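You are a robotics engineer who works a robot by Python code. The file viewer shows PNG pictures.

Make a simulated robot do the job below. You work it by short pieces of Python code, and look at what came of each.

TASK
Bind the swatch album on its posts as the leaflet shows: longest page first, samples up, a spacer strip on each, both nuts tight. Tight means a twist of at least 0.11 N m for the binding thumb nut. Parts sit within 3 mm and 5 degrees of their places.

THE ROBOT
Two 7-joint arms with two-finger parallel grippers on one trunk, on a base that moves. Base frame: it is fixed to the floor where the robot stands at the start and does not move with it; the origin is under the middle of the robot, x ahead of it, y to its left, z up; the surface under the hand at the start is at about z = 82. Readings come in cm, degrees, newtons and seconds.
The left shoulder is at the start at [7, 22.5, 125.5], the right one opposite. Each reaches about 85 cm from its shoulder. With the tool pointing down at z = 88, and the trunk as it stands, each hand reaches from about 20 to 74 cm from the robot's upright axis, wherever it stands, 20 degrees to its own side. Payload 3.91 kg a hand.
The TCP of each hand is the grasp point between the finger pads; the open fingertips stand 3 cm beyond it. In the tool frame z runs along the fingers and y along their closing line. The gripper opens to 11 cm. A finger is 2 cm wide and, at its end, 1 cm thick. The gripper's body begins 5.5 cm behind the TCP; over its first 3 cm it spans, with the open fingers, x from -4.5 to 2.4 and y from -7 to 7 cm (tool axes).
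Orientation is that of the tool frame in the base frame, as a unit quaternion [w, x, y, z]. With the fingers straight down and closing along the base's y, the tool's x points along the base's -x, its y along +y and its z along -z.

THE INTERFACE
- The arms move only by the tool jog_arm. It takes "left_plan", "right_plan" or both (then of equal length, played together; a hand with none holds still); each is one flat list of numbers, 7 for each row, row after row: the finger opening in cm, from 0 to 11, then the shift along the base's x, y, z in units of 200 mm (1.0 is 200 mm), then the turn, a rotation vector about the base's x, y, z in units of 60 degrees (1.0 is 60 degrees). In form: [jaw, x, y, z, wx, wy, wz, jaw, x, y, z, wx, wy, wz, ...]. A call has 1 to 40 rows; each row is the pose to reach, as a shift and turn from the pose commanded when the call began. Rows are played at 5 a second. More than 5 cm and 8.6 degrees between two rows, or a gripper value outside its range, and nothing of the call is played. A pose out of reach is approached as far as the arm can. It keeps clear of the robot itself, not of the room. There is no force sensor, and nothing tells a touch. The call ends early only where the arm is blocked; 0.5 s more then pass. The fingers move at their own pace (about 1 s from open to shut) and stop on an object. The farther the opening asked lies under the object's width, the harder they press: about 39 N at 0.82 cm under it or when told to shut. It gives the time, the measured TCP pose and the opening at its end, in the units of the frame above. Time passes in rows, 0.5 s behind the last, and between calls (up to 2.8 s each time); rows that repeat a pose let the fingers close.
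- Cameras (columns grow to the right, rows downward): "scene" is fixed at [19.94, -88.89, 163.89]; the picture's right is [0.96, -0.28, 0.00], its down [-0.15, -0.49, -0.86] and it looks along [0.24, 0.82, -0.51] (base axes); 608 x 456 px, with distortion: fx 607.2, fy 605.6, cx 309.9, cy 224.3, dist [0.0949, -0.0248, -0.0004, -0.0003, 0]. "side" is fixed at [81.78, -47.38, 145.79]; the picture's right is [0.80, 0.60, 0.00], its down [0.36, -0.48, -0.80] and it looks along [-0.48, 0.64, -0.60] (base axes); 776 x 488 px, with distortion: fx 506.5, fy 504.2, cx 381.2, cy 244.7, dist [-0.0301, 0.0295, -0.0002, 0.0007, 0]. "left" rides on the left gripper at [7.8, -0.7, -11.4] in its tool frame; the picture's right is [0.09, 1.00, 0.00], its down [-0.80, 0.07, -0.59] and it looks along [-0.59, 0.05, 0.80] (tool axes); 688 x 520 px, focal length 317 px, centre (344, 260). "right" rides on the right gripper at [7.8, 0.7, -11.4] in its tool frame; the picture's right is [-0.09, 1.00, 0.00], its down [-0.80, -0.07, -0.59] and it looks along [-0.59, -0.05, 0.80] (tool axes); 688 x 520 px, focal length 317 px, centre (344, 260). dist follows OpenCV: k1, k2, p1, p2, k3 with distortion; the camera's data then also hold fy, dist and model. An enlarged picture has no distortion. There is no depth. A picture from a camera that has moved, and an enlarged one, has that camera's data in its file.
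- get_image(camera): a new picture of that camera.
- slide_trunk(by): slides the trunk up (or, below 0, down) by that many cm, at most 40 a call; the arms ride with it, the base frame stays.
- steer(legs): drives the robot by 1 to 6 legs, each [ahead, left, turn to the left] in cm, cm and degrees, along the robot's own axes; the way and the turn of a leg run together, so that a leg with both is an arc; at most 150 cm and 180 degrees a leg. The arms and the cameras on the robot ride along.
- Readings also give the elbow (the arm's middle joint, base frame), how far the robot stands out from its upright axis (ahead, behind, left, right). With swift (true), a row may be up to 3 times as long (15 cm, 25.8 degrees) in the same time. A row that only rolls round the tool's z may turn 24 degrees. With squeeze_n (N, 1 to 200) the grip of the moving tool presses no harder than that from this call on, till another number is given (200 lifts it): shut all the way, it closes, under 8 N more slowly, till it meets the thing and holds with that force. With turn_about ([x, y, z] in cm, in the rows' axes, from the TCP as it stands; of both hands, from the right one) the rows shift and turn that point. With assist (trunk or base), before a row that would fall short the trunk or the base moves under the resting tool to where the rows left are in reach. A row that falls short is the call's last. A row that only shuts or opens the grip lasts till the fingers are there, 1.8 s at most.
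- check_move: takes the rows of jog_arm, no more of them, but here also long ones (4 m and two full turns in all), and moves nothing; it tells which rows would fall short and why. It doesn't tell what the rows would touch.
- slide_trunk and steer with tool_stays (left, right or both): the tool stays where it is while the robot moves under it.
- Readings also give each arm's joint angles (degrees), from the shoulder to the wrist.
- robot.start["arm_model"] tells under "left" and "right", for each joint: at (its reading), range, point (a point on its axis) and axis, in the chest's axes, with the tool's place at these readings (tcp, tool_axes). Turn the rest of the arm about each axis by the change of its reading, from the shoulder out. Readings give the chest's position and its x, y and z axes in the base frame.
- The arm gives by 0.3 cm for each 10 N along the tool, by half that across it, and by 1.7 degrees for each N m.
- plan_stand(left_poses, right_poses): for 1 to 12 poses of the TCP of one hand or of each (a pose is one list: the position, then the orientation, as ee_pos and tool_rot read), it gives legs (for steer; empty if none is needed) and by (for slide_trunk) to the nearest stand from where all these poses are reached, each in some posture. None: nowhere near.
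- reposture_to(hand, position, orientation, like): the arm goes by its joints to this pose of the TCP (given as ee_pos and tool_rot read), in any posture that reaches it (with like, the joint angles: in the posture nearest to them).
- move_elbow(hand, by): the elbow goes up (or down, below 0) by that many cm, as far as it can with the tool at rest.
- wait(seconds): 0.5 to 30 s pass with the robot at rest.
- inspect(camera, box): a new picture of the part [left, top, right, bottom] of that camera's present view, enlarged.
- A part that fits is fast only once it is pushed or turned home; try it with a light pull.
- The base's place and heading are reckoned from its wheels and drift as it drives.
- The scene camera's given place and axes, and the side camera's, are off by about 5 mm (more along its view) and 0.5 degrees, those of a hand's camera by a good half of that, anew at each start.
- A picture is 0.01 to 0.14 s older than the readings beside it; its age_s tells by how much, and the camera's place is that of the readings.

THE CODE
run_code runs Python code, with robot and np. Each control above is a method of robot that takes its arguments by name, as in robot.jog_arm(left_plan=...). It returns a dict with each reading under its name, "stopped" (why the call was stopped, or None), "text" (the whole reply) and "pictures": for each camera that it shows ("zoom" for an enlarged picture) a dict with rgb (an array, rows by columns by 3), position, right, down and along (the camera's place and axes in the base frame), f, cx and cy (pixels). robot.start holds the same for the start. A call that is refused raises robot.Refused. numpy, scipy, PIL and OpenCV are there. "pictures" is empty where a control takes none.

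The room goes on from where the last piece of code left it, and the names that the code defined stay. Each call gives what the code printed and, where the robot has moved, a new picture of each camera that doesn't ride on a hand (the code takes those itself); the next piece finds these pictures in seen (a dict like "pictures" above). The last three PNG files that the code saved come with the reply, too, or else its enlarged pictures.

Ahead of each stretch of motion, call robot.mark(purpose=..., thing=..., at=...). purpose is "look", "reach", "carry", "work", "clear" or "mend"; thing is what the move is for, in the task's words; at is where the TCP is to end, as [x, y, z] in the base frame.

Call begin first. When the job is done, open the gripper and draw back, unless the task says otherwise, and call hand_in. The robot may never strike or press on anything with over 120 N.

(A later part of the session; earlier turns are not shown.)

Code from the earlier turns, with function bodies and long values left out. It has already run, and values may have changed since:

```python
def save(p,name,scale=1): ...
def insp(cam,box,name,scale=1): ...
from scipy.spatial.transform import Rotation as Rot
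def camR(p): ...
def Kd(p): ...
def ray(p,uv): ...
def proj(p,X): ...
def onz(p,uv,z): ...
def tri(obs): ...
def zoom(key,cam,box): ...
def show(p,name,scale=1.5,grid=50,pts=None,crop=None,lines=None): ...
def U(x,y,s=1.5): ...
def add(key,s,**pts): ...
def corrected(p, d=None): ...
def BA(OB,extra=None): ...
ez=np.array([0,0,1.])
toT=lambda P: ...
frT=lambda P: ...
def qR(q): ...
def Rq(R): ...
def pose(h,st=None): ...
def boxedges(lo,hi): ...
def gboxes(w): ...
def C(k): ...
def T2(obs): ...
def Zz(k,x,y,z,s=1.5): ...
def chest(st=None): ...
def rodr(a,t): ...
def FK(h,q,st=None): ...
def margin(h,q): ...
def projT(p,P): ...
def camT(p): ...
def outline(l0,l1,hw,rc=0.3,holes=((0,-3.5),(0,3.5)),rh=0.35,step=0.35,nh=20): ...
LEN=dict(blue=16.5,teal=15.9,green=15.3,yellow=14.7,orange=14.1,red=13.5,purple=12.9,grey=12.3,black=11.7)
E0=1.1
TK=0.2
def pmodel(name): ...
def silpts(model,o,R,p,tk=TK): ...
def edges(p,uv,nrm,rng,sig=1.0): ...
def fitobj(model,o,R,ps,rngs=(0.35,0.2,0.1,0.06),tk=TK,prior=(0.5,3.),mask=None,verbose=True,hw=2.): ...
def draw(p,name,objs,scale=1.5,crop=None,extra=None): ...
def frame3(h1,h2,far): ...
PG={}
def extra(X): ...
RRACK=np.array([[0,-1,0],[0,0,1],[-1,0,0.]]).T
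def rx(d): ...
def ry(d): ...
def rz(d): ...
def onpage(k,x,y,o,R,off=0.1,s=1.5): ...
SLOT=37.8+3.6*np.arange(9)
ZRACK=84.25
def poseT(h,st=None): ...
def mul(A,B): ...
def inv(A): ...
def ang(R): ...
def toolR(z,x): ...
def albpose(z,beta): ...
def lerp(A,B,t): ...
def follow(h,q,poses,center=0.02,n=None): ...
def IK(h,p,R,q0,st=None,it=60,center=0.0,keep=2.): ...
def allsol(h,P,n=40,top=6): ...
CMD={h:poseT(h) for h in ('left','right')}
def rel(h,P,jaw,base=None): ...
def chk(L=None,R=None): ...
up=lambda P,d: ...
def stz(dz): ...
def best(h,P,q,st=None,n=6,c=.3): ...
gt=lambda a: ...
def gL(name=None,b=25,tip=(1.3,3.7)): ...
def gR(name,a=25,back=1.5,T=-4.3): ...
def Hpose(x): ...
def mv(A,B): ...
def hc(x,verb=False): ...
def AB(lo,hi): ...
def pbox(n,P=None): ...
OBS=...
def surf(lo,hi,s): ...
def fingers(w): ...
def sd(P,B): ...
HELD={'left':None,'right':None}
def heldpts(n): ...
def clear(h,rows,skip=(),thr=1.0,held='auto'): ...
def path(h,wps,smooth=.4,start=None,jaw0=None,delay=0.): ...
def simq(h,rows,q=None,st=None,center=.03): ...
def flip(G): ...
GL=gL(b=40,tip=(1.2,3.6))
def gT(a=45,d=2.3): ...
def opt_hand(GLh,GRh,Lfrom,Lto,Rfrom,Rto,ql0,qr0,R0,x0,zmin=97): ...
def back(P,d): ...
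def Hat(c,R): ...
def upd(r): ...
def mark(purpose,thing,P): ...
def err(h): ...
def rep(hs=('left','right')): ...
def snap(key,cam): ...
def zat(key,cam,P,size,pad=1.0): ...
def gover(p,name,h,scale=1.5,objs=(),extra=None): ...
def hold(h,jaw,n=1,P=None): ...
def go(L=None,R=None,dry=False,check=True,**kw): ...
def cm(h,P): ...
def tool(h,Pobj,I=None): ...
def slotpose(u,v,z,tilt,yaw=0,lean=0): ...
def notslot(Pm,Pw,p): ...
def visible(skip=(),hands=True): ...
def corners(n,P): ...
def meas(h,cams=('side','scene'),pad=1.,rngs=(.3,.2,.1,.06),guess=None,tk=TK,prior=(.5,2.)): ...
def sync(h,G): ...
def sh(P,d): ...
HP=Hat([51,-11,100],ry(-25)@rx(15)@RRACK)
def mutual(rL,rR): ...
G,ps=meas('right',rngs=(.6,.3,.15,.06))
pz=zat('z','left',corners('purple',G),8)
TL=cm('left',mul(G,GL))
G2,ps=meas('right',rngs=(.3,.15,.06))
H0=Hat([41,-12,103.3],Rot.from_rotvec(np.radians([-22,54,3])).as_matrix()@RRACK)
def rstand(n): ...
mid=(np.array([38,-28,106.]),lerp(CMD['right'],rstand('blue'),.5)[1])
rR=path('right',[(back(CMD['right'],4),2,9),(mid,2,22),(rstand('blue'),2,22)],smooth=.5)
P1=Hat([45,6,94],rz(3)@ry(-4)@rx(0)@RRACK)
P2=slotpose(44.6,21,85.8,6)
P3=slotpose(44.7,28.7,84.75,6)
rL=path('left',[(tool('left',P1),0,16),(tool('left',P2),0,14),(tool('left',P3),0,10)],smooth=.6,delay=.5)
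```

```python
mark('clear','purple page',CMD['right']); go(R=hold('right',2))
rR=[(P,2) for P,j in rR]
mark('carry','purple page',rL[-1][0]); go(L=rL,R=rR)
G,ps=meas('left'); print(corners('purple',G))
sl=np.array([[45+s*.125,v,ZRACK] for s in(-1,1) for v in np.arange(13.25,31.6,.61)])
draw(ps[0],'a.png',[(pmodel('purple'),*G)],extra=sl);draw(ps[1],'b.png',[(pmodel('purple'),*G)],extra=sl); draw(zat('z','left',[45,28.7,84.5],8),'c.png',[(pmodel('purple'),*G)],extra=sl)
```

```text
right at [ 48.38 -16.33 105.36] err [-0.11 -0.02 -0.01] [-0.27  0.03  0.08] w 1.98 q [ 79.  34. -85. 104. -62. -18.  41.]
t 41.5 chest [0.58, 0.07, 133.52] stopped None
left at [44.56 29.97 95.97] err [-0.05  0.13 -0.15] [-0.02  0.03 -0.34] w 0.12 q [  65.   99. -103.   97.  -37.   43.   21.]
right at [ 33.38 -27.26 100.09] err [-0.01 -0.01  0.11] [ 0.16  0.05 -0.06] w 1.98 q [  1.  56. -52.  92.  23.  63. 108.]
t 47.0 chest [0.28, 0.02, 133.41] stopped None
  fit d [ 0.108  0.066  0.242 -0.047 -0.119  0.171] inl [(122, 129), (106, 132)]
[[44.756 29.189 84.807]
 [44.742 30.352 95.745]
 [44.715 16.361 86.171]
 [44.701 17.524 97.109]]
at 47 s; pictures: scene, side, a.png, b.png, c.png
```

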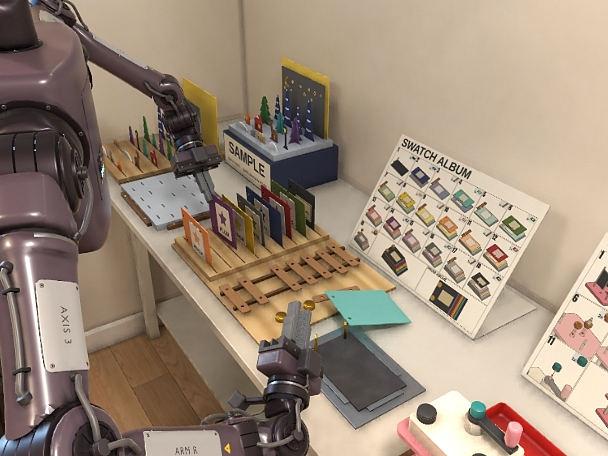

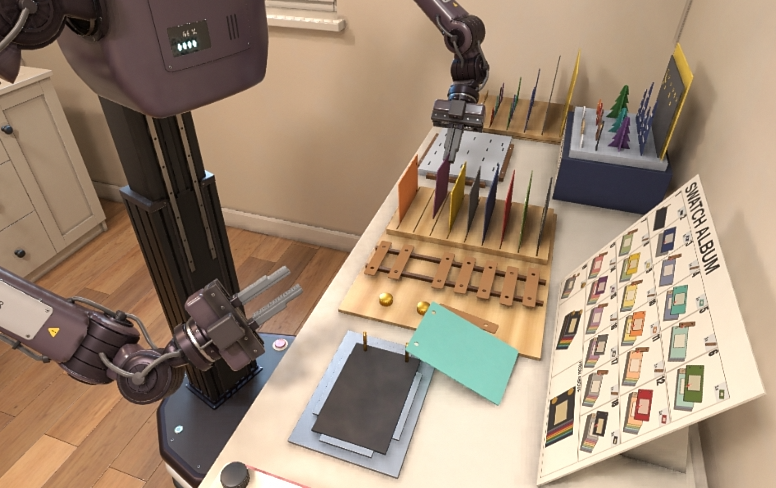

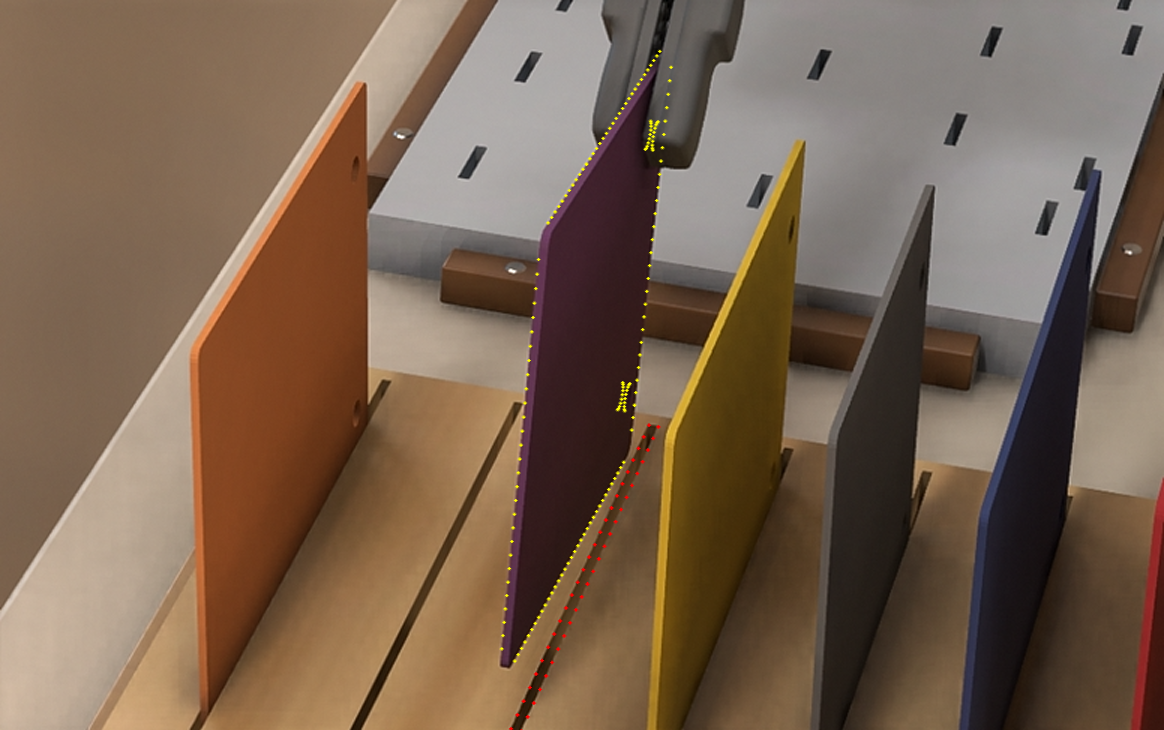

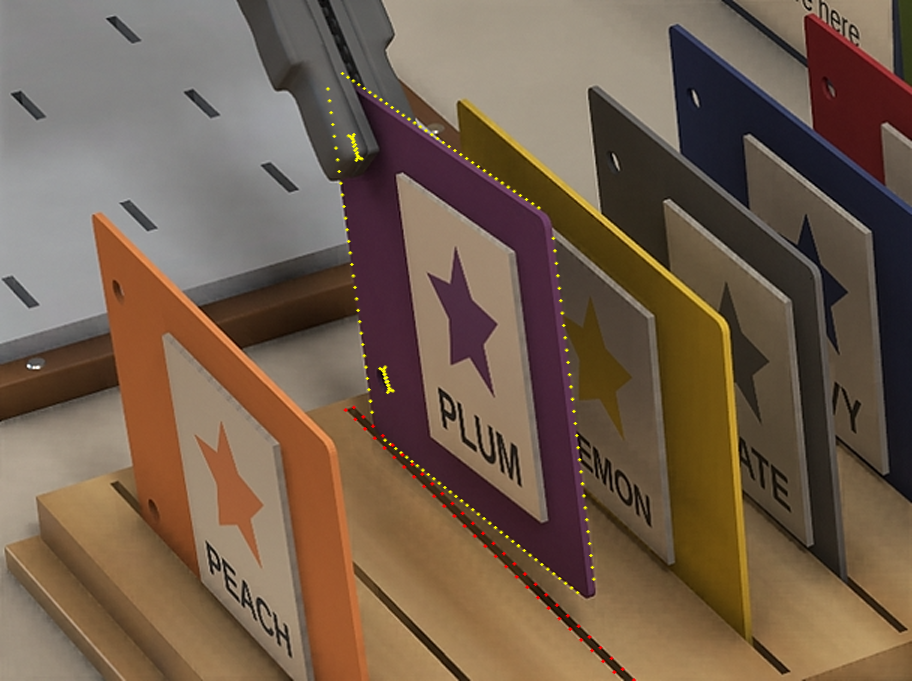

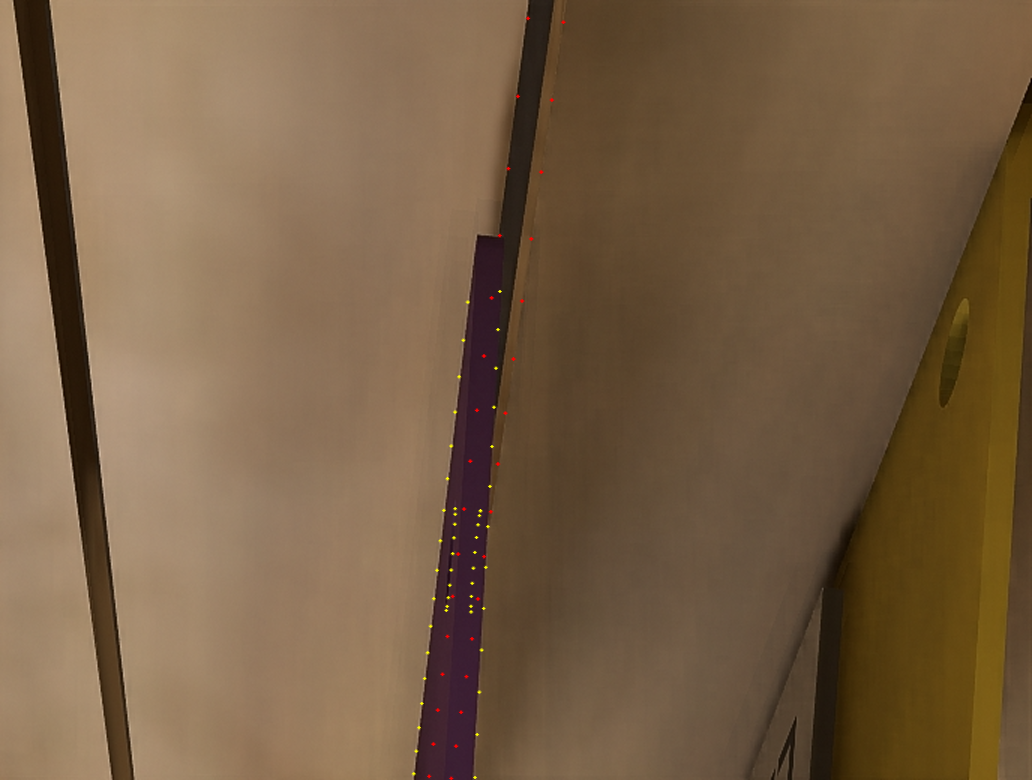

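```python
sync('left',G); c=corners('purple',G)[0]; c0=CMD['left']; du=44.98-c[0]; dz=84.0-c[2]
rows=path('left',[(sh(c0,[0,0,dz]),0,2.),(sh(c0,[du+.75,0,dz]),0,.8),(sh(c0,[du+.55,0,dz-.2]),0,1.),(sh(c0,[du+.03,0,dz-.35]),0,1.5)],smooth=.1)
mark('carry','purple page',rows[-1][0]); go(L=rows)
G,ps=meas('left'); print(corners('purple',G))
draw(ps[0],'a.png',[(pmodel('purple'),*G)]); show(zat('z','left',[45,28.7,84.5],8),'c.png')
```

```text
left at [44.86 30.01 94.89] err [ 0.    0.17 -0.08] [-0.12  0.06 -0.09] w 0.12 q [  64.   97. -104.   95.  -34.   43.   22.]
t 49.8 chest [0.28, 0.01, 133.41] stopped None
  fit d [ 0.044 -0.215  0.036  0.103  0.374  0.234] inl [(103, 111), (96, 115)]
[[45.003 29.132 83.611]
 [45.07  30.299 94.549]
 [45.006 16.304 84.98 ]
 [45.072 17.472 95.918]]
at 50 s; pictures: scene, side, a.png, c.png
```

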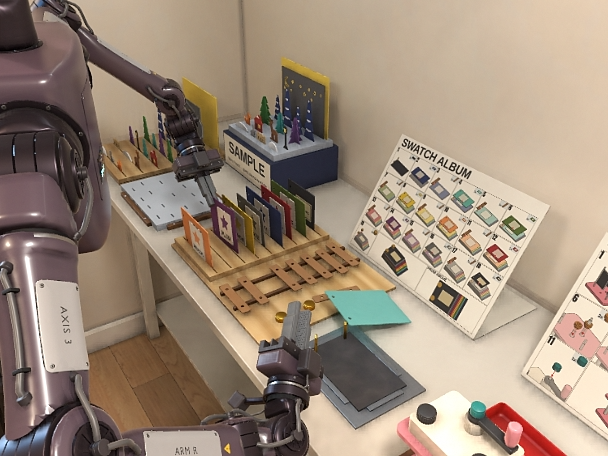

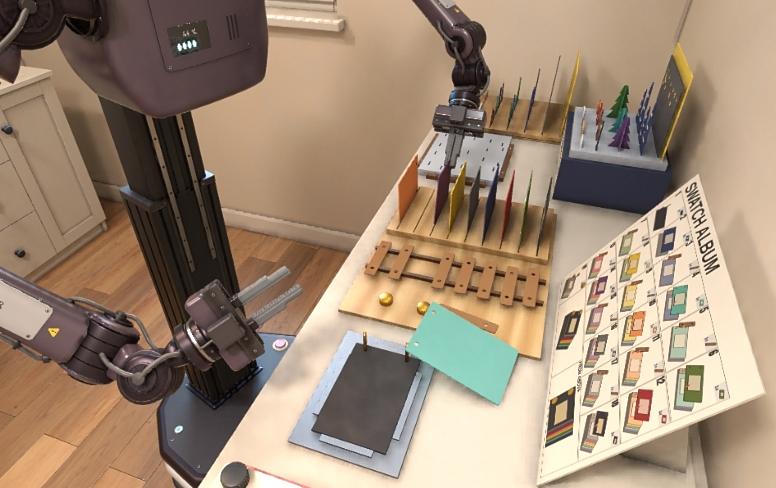

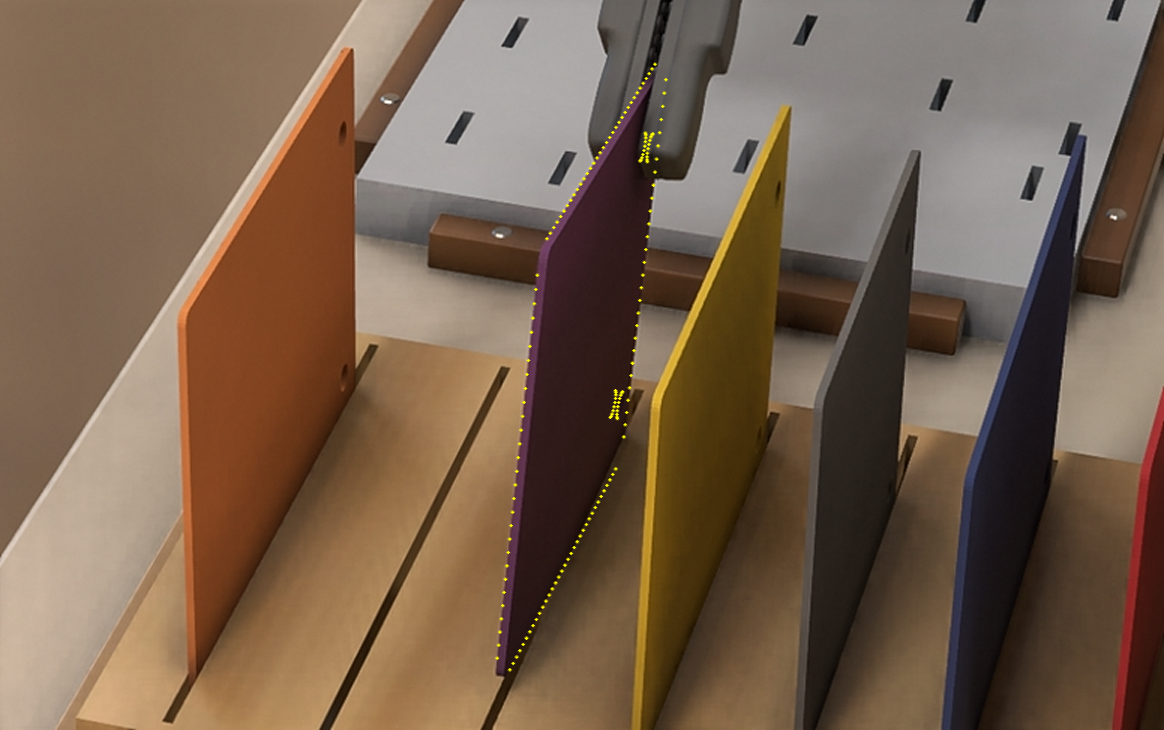

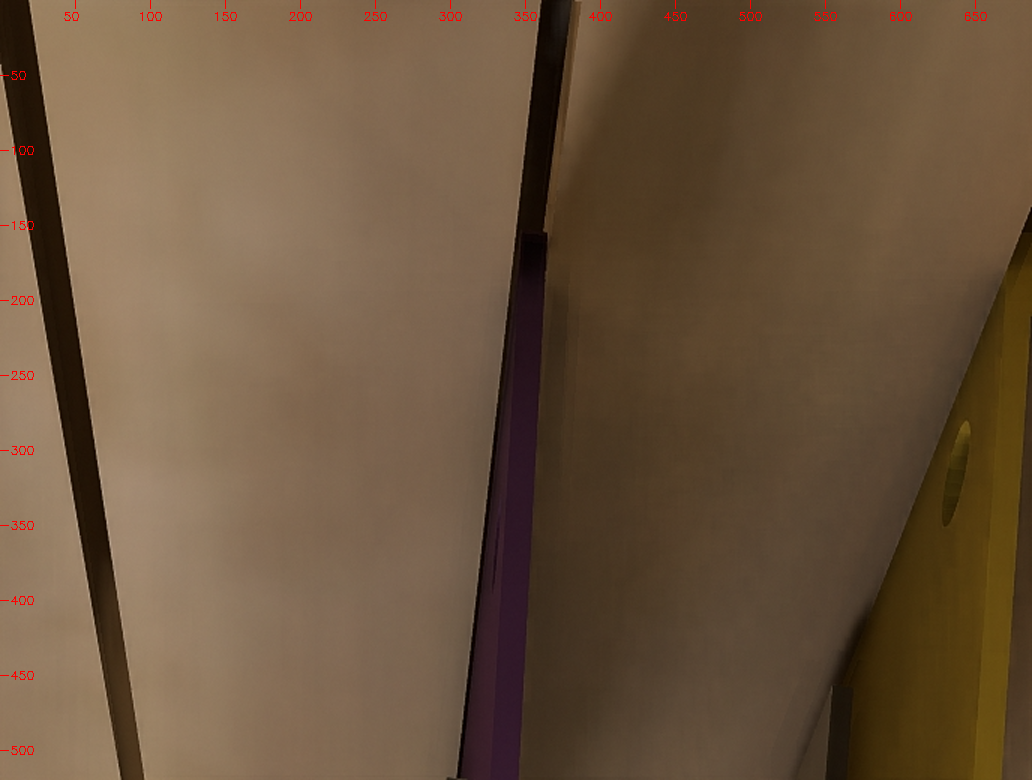

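```python
sync('left',G)
rows=path('left',[(tool('left',slotpose(44.98,28.8,83.45,1.0)),0,1.5,6),(tool('left',slotpose(44.98,28.8,83.12,0)),0,1.5,6)],smooth=.2)
mark('carry','purple page',rows[-1][0]); go(L=rows)
G,ps=meas('left',rngs=(.15,.1,.06),prior=(.2,1)); print(corners('purple',G))
PG['purple']=G; OBS['purple']=pbox('purple'); HELD['left']=None
def refit(n,cams=('side','scene'),tk=TK,show_=None):
    ps=[zat('m'+c,c,corners(n,PG[n]),8) for c in cams]
    PG[n]=fitobj(pmodel(n),*PG[n],ps,mask=visible([n]),rngs=(.15,.1,.06),prior=(.2,1),tk=tk); OBS[n]=pbox(n); print(n,corners(n,PG[n]).round(2).tolist())
    if show_:
        for p,f in zip(ps,show_): draw(p,f,[(pmodel(n),*PG[n])])
refit('blue',show_=['a.png','b.png'])
TB=cm('left',mul(PG['blue'],GL))
rL=path('left',[(back(CMD['left'],6),1.4,10),(back(TB,5.5),1.4,14),(TB,1.4,7)],smooth=.4,jaw0=1.4); print(len(rL),clear('left',rL))
```

```text
left at [44.82 28.5  94.54] err [ 0.05 -0.1   0.05] [-0.37 -0.08 -0.16] w 0.12 q [  64.   97. -102.  100.  -37.   34.   24.]
t 51.5 chest [0.28, 0.0, 133.41] stopped None
  fit d [-0.064  0.085  0.088  0.285 -0.345  0.189] inl [(82, 87), (76, 93)]
[[45.012 29.044 83.265]
 [44.93  29.059 94.264]
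 [45.019 16.144 83.283]
 [44.938 16.159 94.283]]
  fit d [ 0.003 -0.037 -0.032 -0.007 -0.353 -0.023] inl [(98, 103), (87, 96)]
blue [[55.79, 30.58, 83.04], [55.32, 30.57, 94.03], [55.82, 14.08, 83.02], [55.34, 14.07, 94.01]]
13 {('fing', 'purple'): (0.43, 0), ('fing', 'blue'): (0.49, 9)}
at 52 s; pictures: scene, side, a.png, b.png
```

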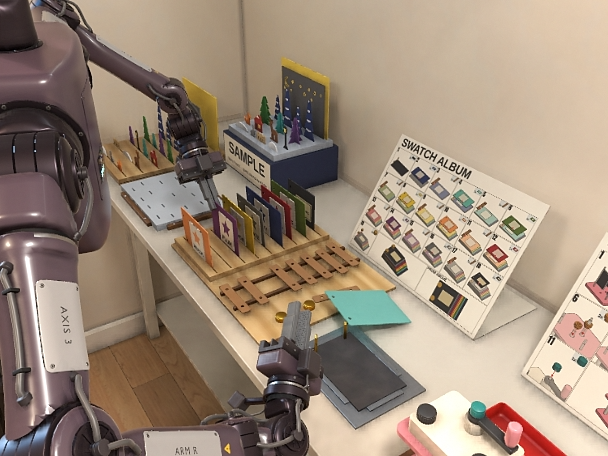

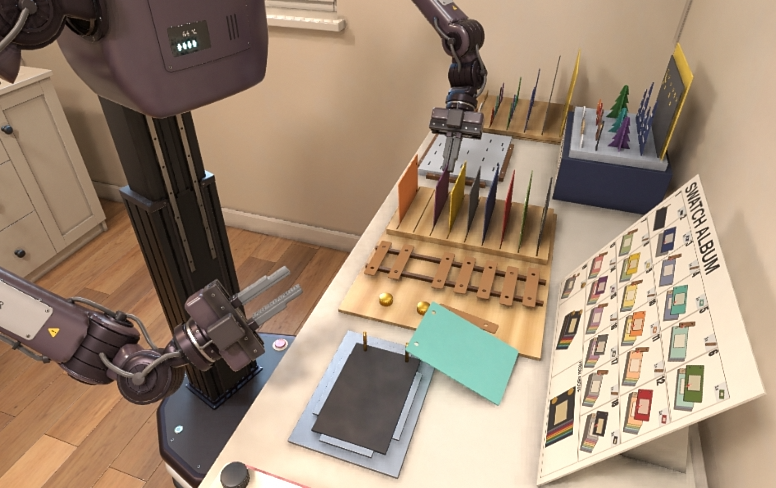

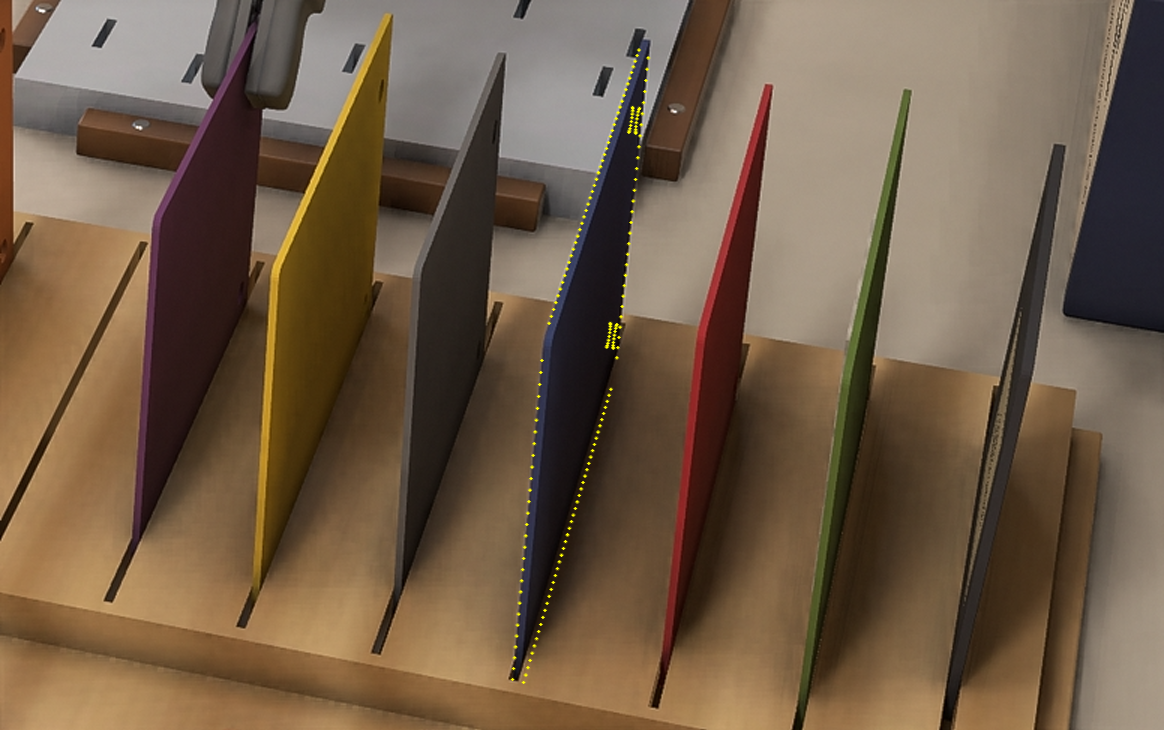

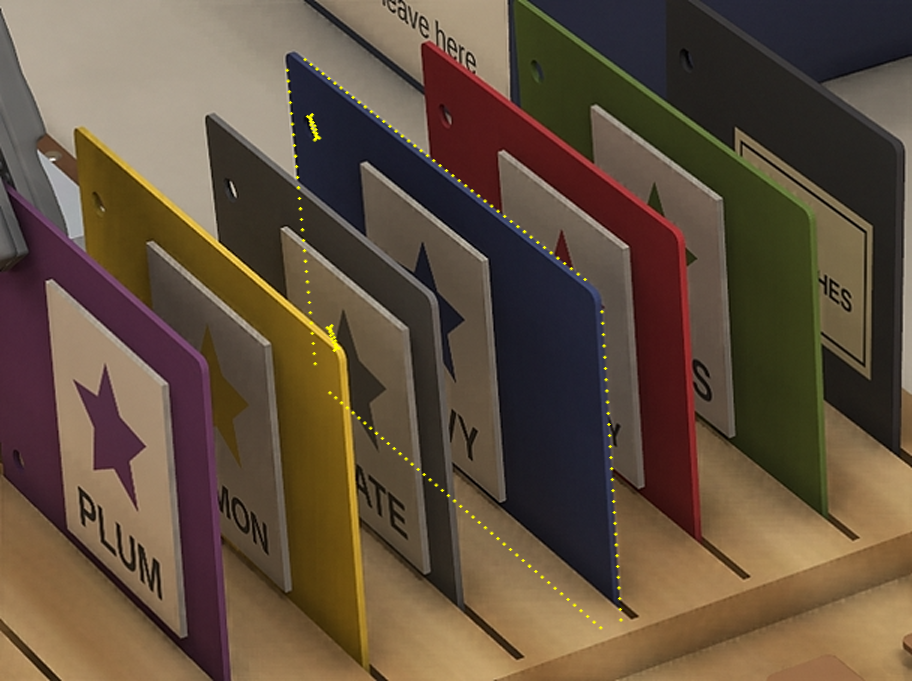

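```python
def rackpose(n,lean=-.8):
    o,R=PG[n]; i=int(np.argmin(np.abs(SLOT-o[0]))); R2=ry(lean)@RRACK; b=np.array([SLOT[i]-.02,o[1],83.04]); return b+5.5*R2[:,1],R2
PB_=rackpose('blue'); TB=cm('left',mul(PB_,GL))
mark('clear','purple page',CMD['left']); go(L=hold('left',1.6))
rL=path('left',[(back(CMD['left'],6),1.6,10),(back(TB,5.5),1.6,14),(TB,1.6,7)],smooth=.4)
mark('reach','blue page',TB); go(L=rL+hold('left',0,1,TB))
HELD['left']=('blue',mul(inv(CMD['left']),PB_))
def carry_rows(n,H):
    P0=mul(CMD['left'],HELD['left'][1]); u=P0[0][0]
    A=sh(P0,[0,0,2.2]); A2=sh(P0,[0,-3,4.5]); B=(np.array([u,12.0,97.5]),rx(-6)@RRACK)
    return path('left',[(tool('left',A),0,6),(tool('left',A2),0,14),(tool('left',B),0,20),(tool('left',H),0,20)],smooth=.5)
rL=carry_rows('blue',H0); print(clear('left',rL,thr=1.5),mutual(rL,hold('right',2))); simq('left',rL); go(L=rL,dry=True)
```

```text
left at [44.84 28.5  94.55] err [ 0.07 -0.1   0.06] [-0.32  0.04 -0.3 ] w 1.62 q [  64.   97. -102.  100.  -37.   34.   24.]
t 52.3 chest [0.28, 0.01, 133.41] stopped None
left at [55.68 30.07 94.37] err [ 0.16 -0.13 -0.07] [-0.06  0.44 -0.26] w 0.13 q [  72.   80. -103.   75.  -46.   43.   20.]
t 55.7 chest [0.34, 0.1, 133.05] stopped None
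{('held', 'table'): (1.34, 0), ('held', 'tray'): (0.49, 0), ('held', 'rack'): (-0.96, 0)} {'hands': (20.26, 16), 'right-blue': (4.86, 16)}
 sim left 17 rows; end [ 58.  60. -84.  96. -33.  54.  90.] min margin [94. 64. 45. 48. 32. 61. 82.] err 0.0
dry ok 17 rows
at 56 s; pictures: scene, side
```

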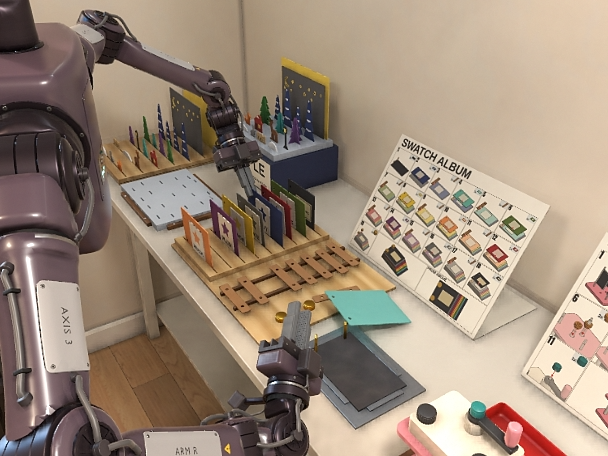

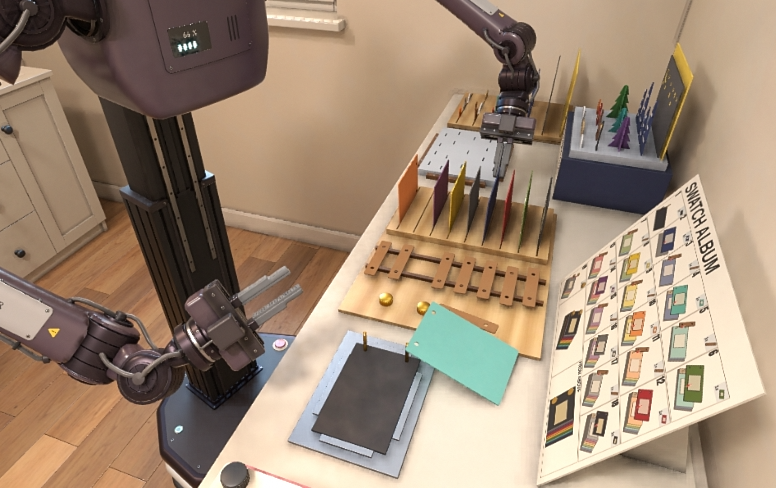

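```python
print([(P[0]-CMD['left'][0]).round(1).tolist() for P,j in rL[:4]])
mark('carry','blue page',rL[-1][0]); go(L=rL)
G,ps=meas('left',rngs=(.5,.3,.15,.06)); print(G[0]-H0[0],np.degrees(Rot.from_matrix(G[1]@H0[1].T).as_rotvec()))
gover(ps[0],'a.png','right',objs=[(pmodel('blue'),*G)]);gover(ps[1],'b.png','right',objs=[(pmodel('blue'),*G)]); draw(zat('z','right',corners('blue',G),8),'c.png',[(pmodel('blue'),*G)])
```

```text
[[-0.0, -0.0, 0.3], [-0.0, -0.0, 0.9], [-0.0, -0.5, 2.1], [0.0, -1.9, 3.5]]
left at [ 44.06  -3.46 104.11] err [ 0.   -0.04 -0.27] [0.04 0.03 0.06] w 0.12 q [ 55.  59. -80.  95. -35.  53.  88.]
t 60.0 chest [0.43, -0.05, 133.64] stopped None
  fit d [-0.007  0.494  0.119  0.297  0.048 -0.328] inl [(144, 146), (109, 158)]
[-0.003  0.454 -0.153] [ 0.337  0.08  -0.273]
at 60 s; pictures: scene, side, a.png, b.png, c.png
```

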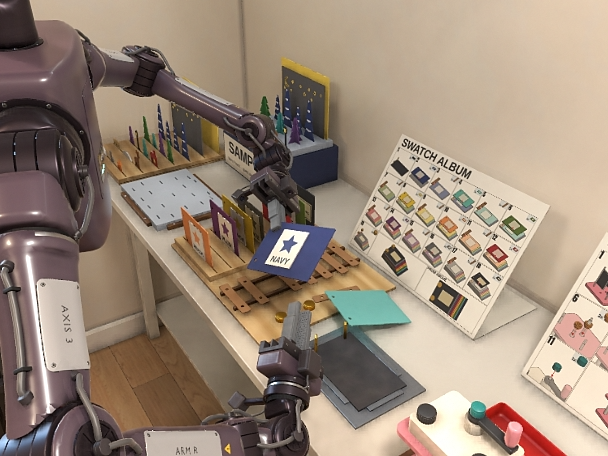

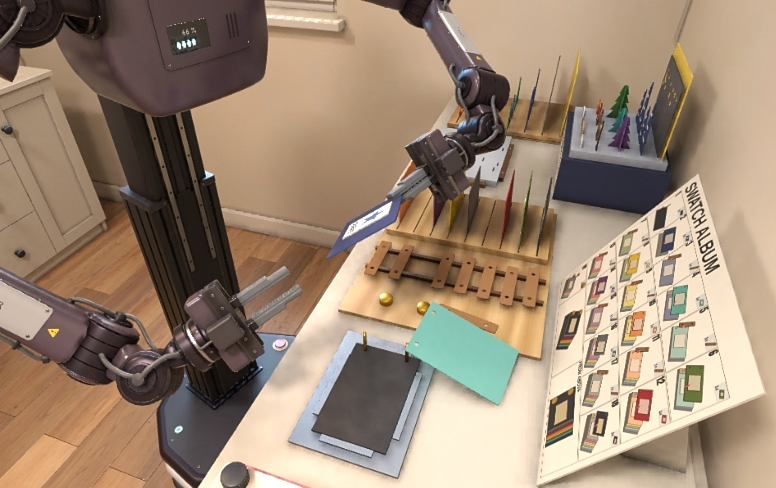

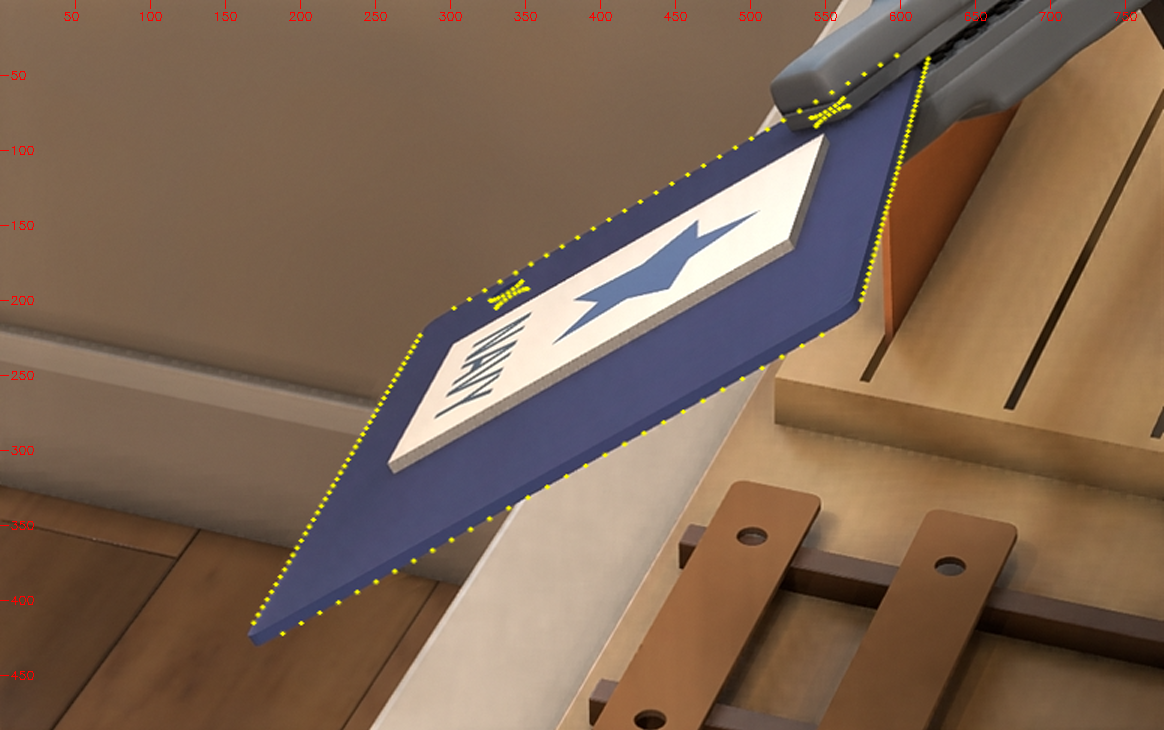

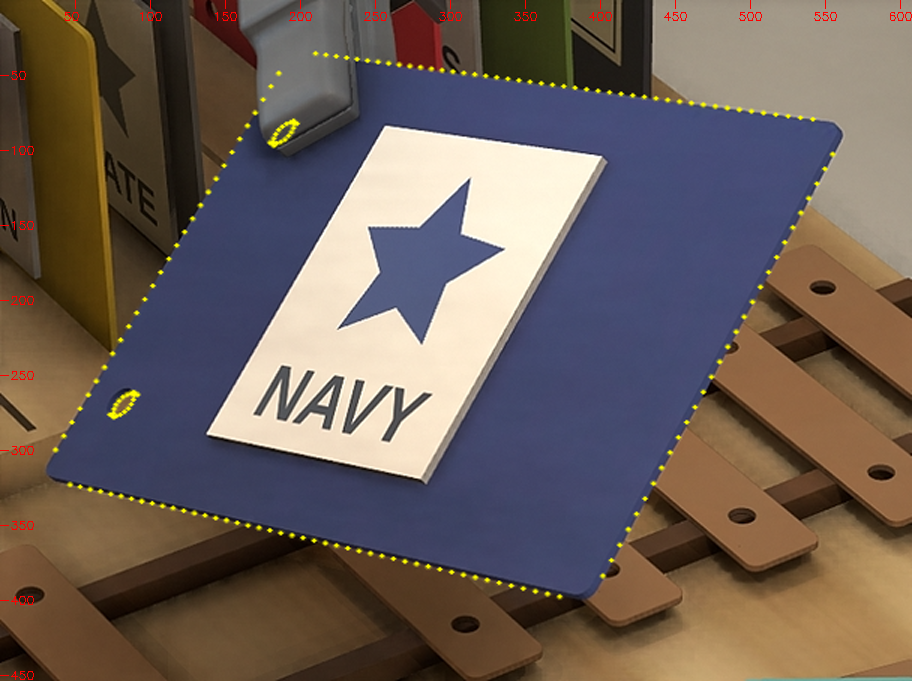

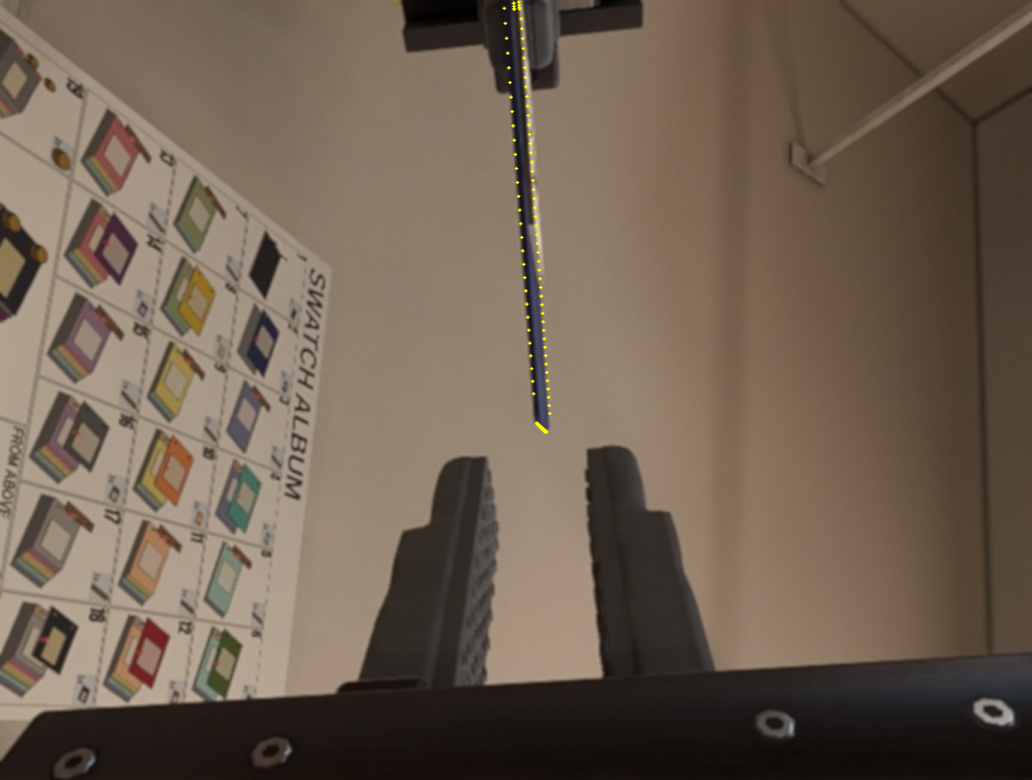

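```python
def gR(name,a=25):
    T=-3.95 if LEN[name]>13.2 else -4.33; a=np.radians(a); z=np.array([-np.sin(a),np.cos(a),0]); x=np.array([-np.cos(a),-np.sin(a),0])
    return np.array([LEN[name]-E0-1.5,T,0])-3*z,toolR(z,x)
def take(n,G):
    TR=cm('right',mul(G,gR(n)))
    rR=path('right',[(back(TR,3),2,10),(TR,2,6)],smooth=.3)
    mark('reach',n+' page' if n!='black' else 'front cover',TR); go(R=rR+hold('right',0,1,TR))
    HELD['right']=(n,mul(inv(CMD['right']),G))
take('blue',G); rep(['left'])
G2,ps=meas('left',guess=G,rngs=(.3,.15,.06)); print(G2[0]-G[0],ang(G2[1]@G[1].T)); gover(ps[0],'a.png','right',objs=[(pmodel('blue'),*G2)]);gover(ps[1],'b.png','right',objs=[(pmodel('blue'),*G2)])
sync('right',G2)
refit('teal')
GT=flip(gT(45,2.6)); TT=cm('left',mul(PG['teal'],GT)); print(TT, clear('left',[(TT,1.6)],held=None,thr=2))
WAIT=(np.array([37,-23,95.]),albpose(90,10)[1])
rR=path('right',[(tool('right',WAIT),0,14)],smooth=.5,delay=.3)
rL=path('left',[(back(CMD['left'],5),1.6,12),(sh(back(TT,6),[0,0,4]),1.6,18),(back(TT,4.2),1.6,10),(TT,1.6,4)],smooth=.4,jaw0=1.6)
HELD['left']=None; OBS.pop('blue',None)
print(clear('left',rL,thr=1.5),clear('right',rR,thr=2),mutual(rL,rR)); simq('left',rL); simq('right',rR); go(L=rL,R=rR,dry=True)
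```

```text
right at [ 37.47 -22.05 102.2 ] err [-0.11  0.04  0.01] [-0.12 -0.03  0.07] w 0.09 q [  7.  51. -56.  95.  18.  54. 104.]
t 62.4 chest [0.45, -0.02, 133.64] stopped None
left at [ 44.02  -3.43 104.07] err [-0.04 -0.01 -0.31] [ 0.14  0.02 -0.25] w 0.12 q [ 55.  59. -81.  95. -35.  53.  88.]
t 62.4 chest [0.45, -0.02, 133.64] stopped None
  fit d [-0.053  0.046 -0.045  0.     0.072 -0.138] inl [(126, 127), (104, 149)]
[-0.053  0.046 -0.045] 0.1556563312323587
  fit d [ 0.016 -0.035 -0.026 -0.093 -0.116  0.004] inl [(140, 181), (169, 183)]
teal [[51.13, -9.65, 87.92], [49.67, -20.52, 87.1], [66.15, -11.3, 82.96], [64.68, -22.17, 82.14]]
(array([50.802, -9.338, 88.026]), array([[-0.762, -0.301,  0.574],
       [-0.625,  0.111, -0.772],
       [ 0.168, -0.947, -0.273]])) {('body', 'table'): (1.71, 0), ('body', 'tray'): (0.86, 0), ('body', 'rails'): (0.15, 0), ('body', 'nut1'): (0.7, 0), ('fing', 'nut2'): (1.72, 0), ('fing', 'teal'): (0.66, 0)}
{('body', 'orange'): (0.75, 14), ('body', 'rails'): (0.12, 20.5), ('fing', 'teal'): (0.66, 22), ('body', 'tray'): (0.86, 22), ('body', 'nut1'): (0.66, 21)} {} {'hands': (14.26, 0), 'left-blue': (0.46, 1)}
 sim left 23 rows; end [ 10.  37. -58.  88.  14.   2. 135.] min margin [72. 60. 66. 38. 46. 57. 35.] err 0.0
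 sim right 11 rows; end [-21.  75. -40. 105.  34.  32. 135.] min margin [45. 72. 91. 39. 50. 61. 37.] err 0.0
dry ok 23 rows
at 62 s; pictures: scene, side, a.png, b.png
```

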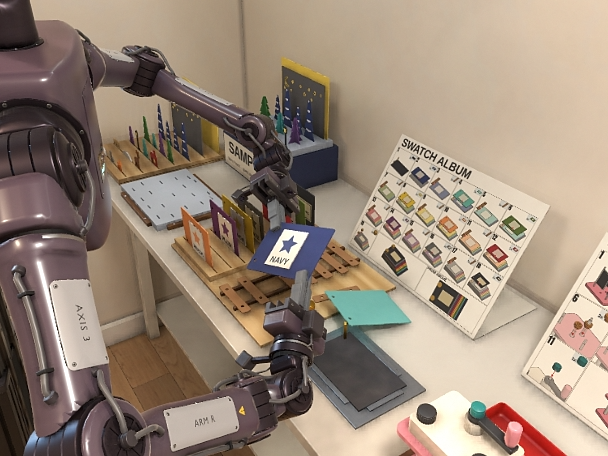

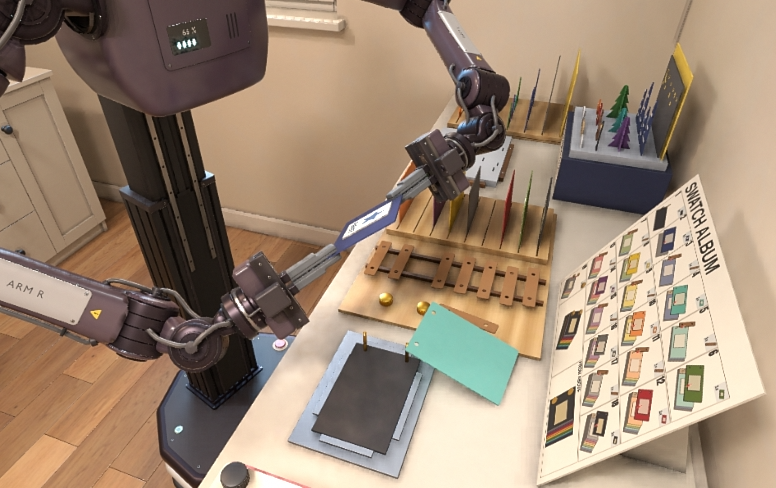

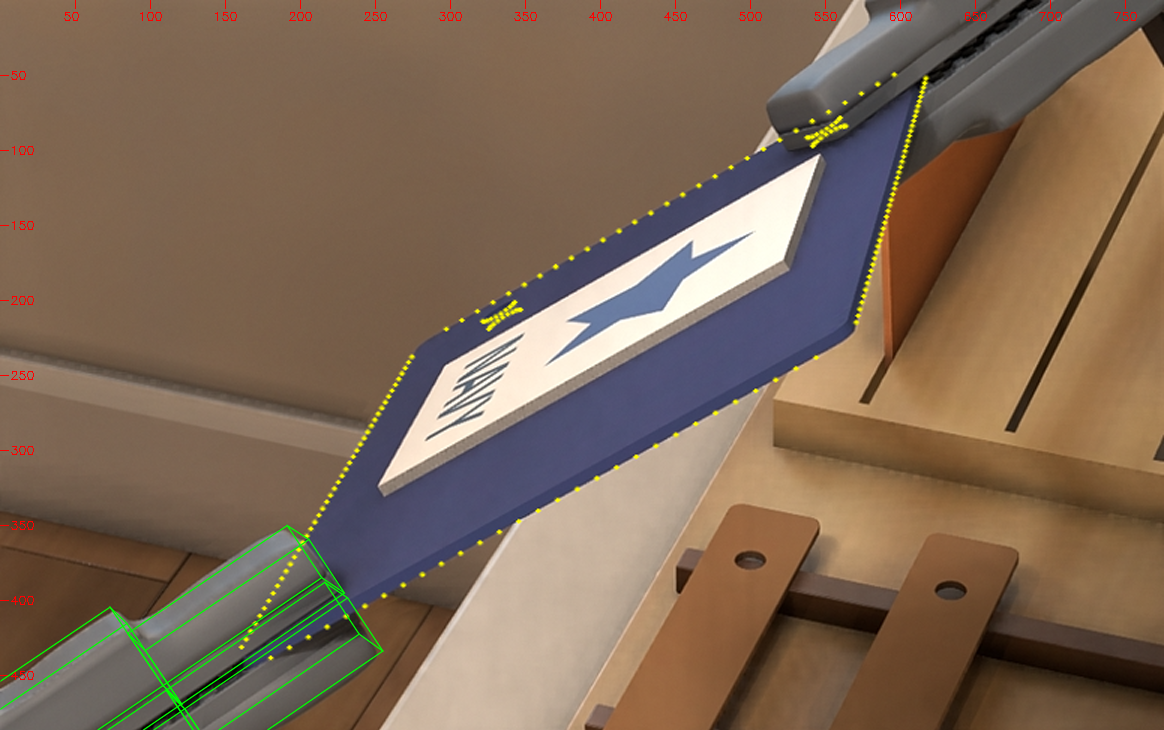

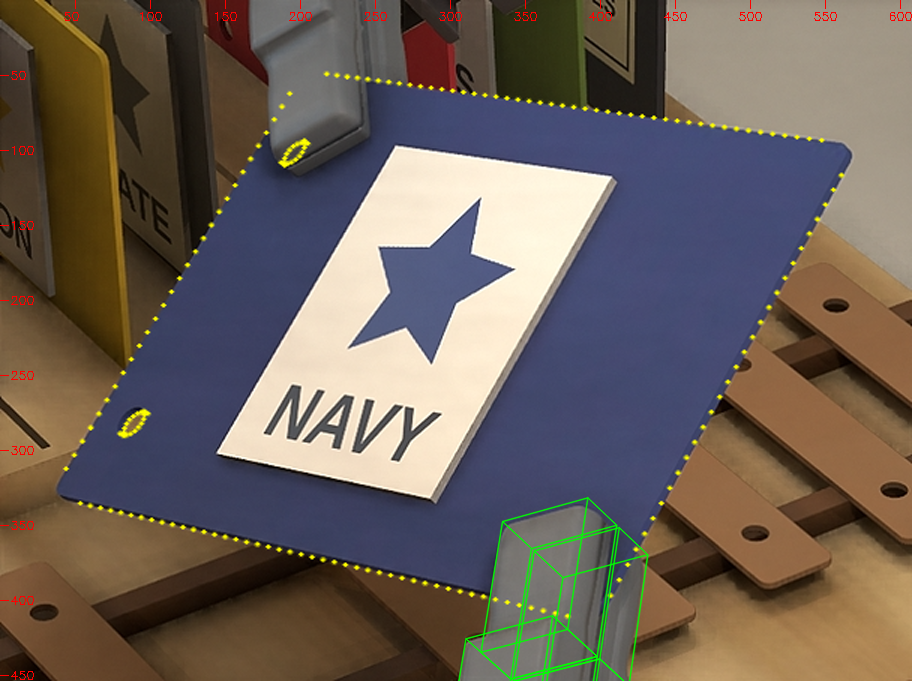

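```python
def armclear(h,Q,thr=4):
    out={}
    for i,q in enumerate(Q):
        _,_,pts,_=FK(h,q); pts=toT(pts); seg=[(pts[3],pts[4],4.8),(pts[4],pts[5],4.3),(pts[1],pts[3],6)]
        for a,b,r in seg:
            P=a+np.linspace(0,1,12)[:,None]*(b-a)
            for on,B in OBS.items():
                if on=='chest': continue
                d=sd(P,B)-r
                if d<thr and d<out.get(on,(99,))[0]: out[on]=(round(float(d),1),i)
    return out
def gT(a,tip):
    a=np.radians(a); z=np.array([np.cos(a),np.sin(a),0]); return np.array([tip[0],tip[1],0])-3*z,toolR(z,[np.sin(a),-np.cos(a),0])
for a in (0,10,20,30):
    for tip in ((0.9,-3.9),(0.7,-2.5)):
        GT=flip(gT(a,tip)); TT=mul(PG['teal'],GT); q,e=best('left',TT,np.array([10,37,-58,88,14,2,135.]))
        print(a,tip,q.round(0),{k[1]:v[0] for k,v in clear('left',[(back(TT,3),1.6),(TT,1.6)],held=None,thr=2,skip=['teal']).items()},armclear('left',[q]))
```

```text
0 (0.9, -3.9) [ -1.  -1. -49.  76.  57. -10.  97.] {'nut1': 0.49, 'tray': 1.44} {}
0 (0.7, -2.5) [  1.  -3. -50.  74.  59. -10.  97.] {'nut1': 0.77, 'tray': 1.5} {}
10 (0.9, -3.9) [ -2.   9. -49.  84.  46. -12. 102.] {'nut1': 0.44, 'tray': 1.59} {}
10 (0.7, -2.5) [ -1.   7. -50.  82.  47. -12. 102.] {'nut1': 0.42, 'tray': 1.56} {}
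20 (0.9, -3.9) [ -5.  15. -44.  89.  31. -11. 107.] {'nut1': 0.46, 'tray': 1.53} {}
20 (0.7, -2.5) [ -3.  14. -46.  88.  33. -11. 107.] {'nut1': 0.38, 'tray': 1.49} {}
30 (0.9, -3.9) [  1.  26. -50.  91.  24.  -9. 120.] {'rails': 1.08, 'nut1': 0.49, 'tray': 1.3, 'nut2': 1.84} {}
30 (0.7, -2.5) [  2.  24. -51.  90.  25.  -9. 119.] {'rails': 1.68, 'nut1': 0.4, 'tray': 1.26} {}
at 62 s; pictures: none, as the robot has not moved
```

```python
def rot_about(P,c,R): return c+R@(P[0]-c),R@P[1]
GT=flip(gT(25,(0.9,-3.9))); T0=mul(PG['teal'],GT); tip=T0[0]+3*T0[1][:,2]
ax=np.cross(ez,T0[1][:,2]);ax/=np.linalg.norm(ax); TT=cm('left',rot_about(T0,tip,Rot.from_rotvec(np.radians(2)*ax).as_matrix())); print(T0[1][:,2],TT[1][:,2])
rR=path('right',[(tool('right',WAIT),0,14)],smooth=.5,delay=.3)
rL=path('left',[(back(CMD['left'],5),1.7,12),(sh(back(TT,4),[0,0,6]),1.7,18),(back(TT,3.8),1.7,10),(TT,1.7,4)],smooth=.4,jaw0=1.7)
print(clear('left',rL,thr=1.5),clear('right',rR,thr=2),mutual(rL,rR)); Q=simq('left',rL); print(armclear('left',Q))
mark('clear','blue page',CMD['left']); go(L=hold('left',1.7))
mark('reach','teal page',TT); go(L=rL,R=rR)
P=poseT('left'); gover(zat('x','side',P[0]-4*P[1][:,2],22),'b.png','left'); gover(zat('y','scene',P[0]-4*P[1][:,2],22),'c.png','left'); show(zat('z','left',P[0]+3*P[1][:,2],10),'a.png')
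```

```text
[ 0.8   -0.512 -0.314] [ 0.79  -0.506 -0.347]
{('fing', 'teal'): (0.69, 23.5), ('body', 'nut1'): (0.8, 24)} {} {'hands': (14.26, 0), 'left-blue': (0.51, 1)}
 sim left 25 rows; end [  8.  28. -61.  91.  35. -18. 124.] min margin [70. 51. 66. 31. 44. 57. 46.] err 0.0
{}
left at [ 44.1   -3.36 104.13] err [ 0.04  0.05 -0.25] [ 0.14  0.02 -0.25] w 1.71 q [ 55.  59. -81.  95. -36.  53.  88.]
t 63.2 chest [0.45, -0.01, 133.64] stopped None
left at [50.33 -9.94 88.2 ] err [-0.01 -0.02 -0.02] [-0.08  0.09 -0.04] w 1.71 q [ 11.  30. -66.  91.  37. -19. 126.]
right at [ 30.33 -38.08  97.64] err [ 0.06 -0.11  0.02] [ 0.37 -0.16 -0.1 ] w 0.1 q [-20.  75. -42. 105.  36.  32. 136.]
t 69.1 chest [0.2, -0.14, 133.52] stopped None
at 69 s; pictures: scene, side, b.png, c.png, a.png
```

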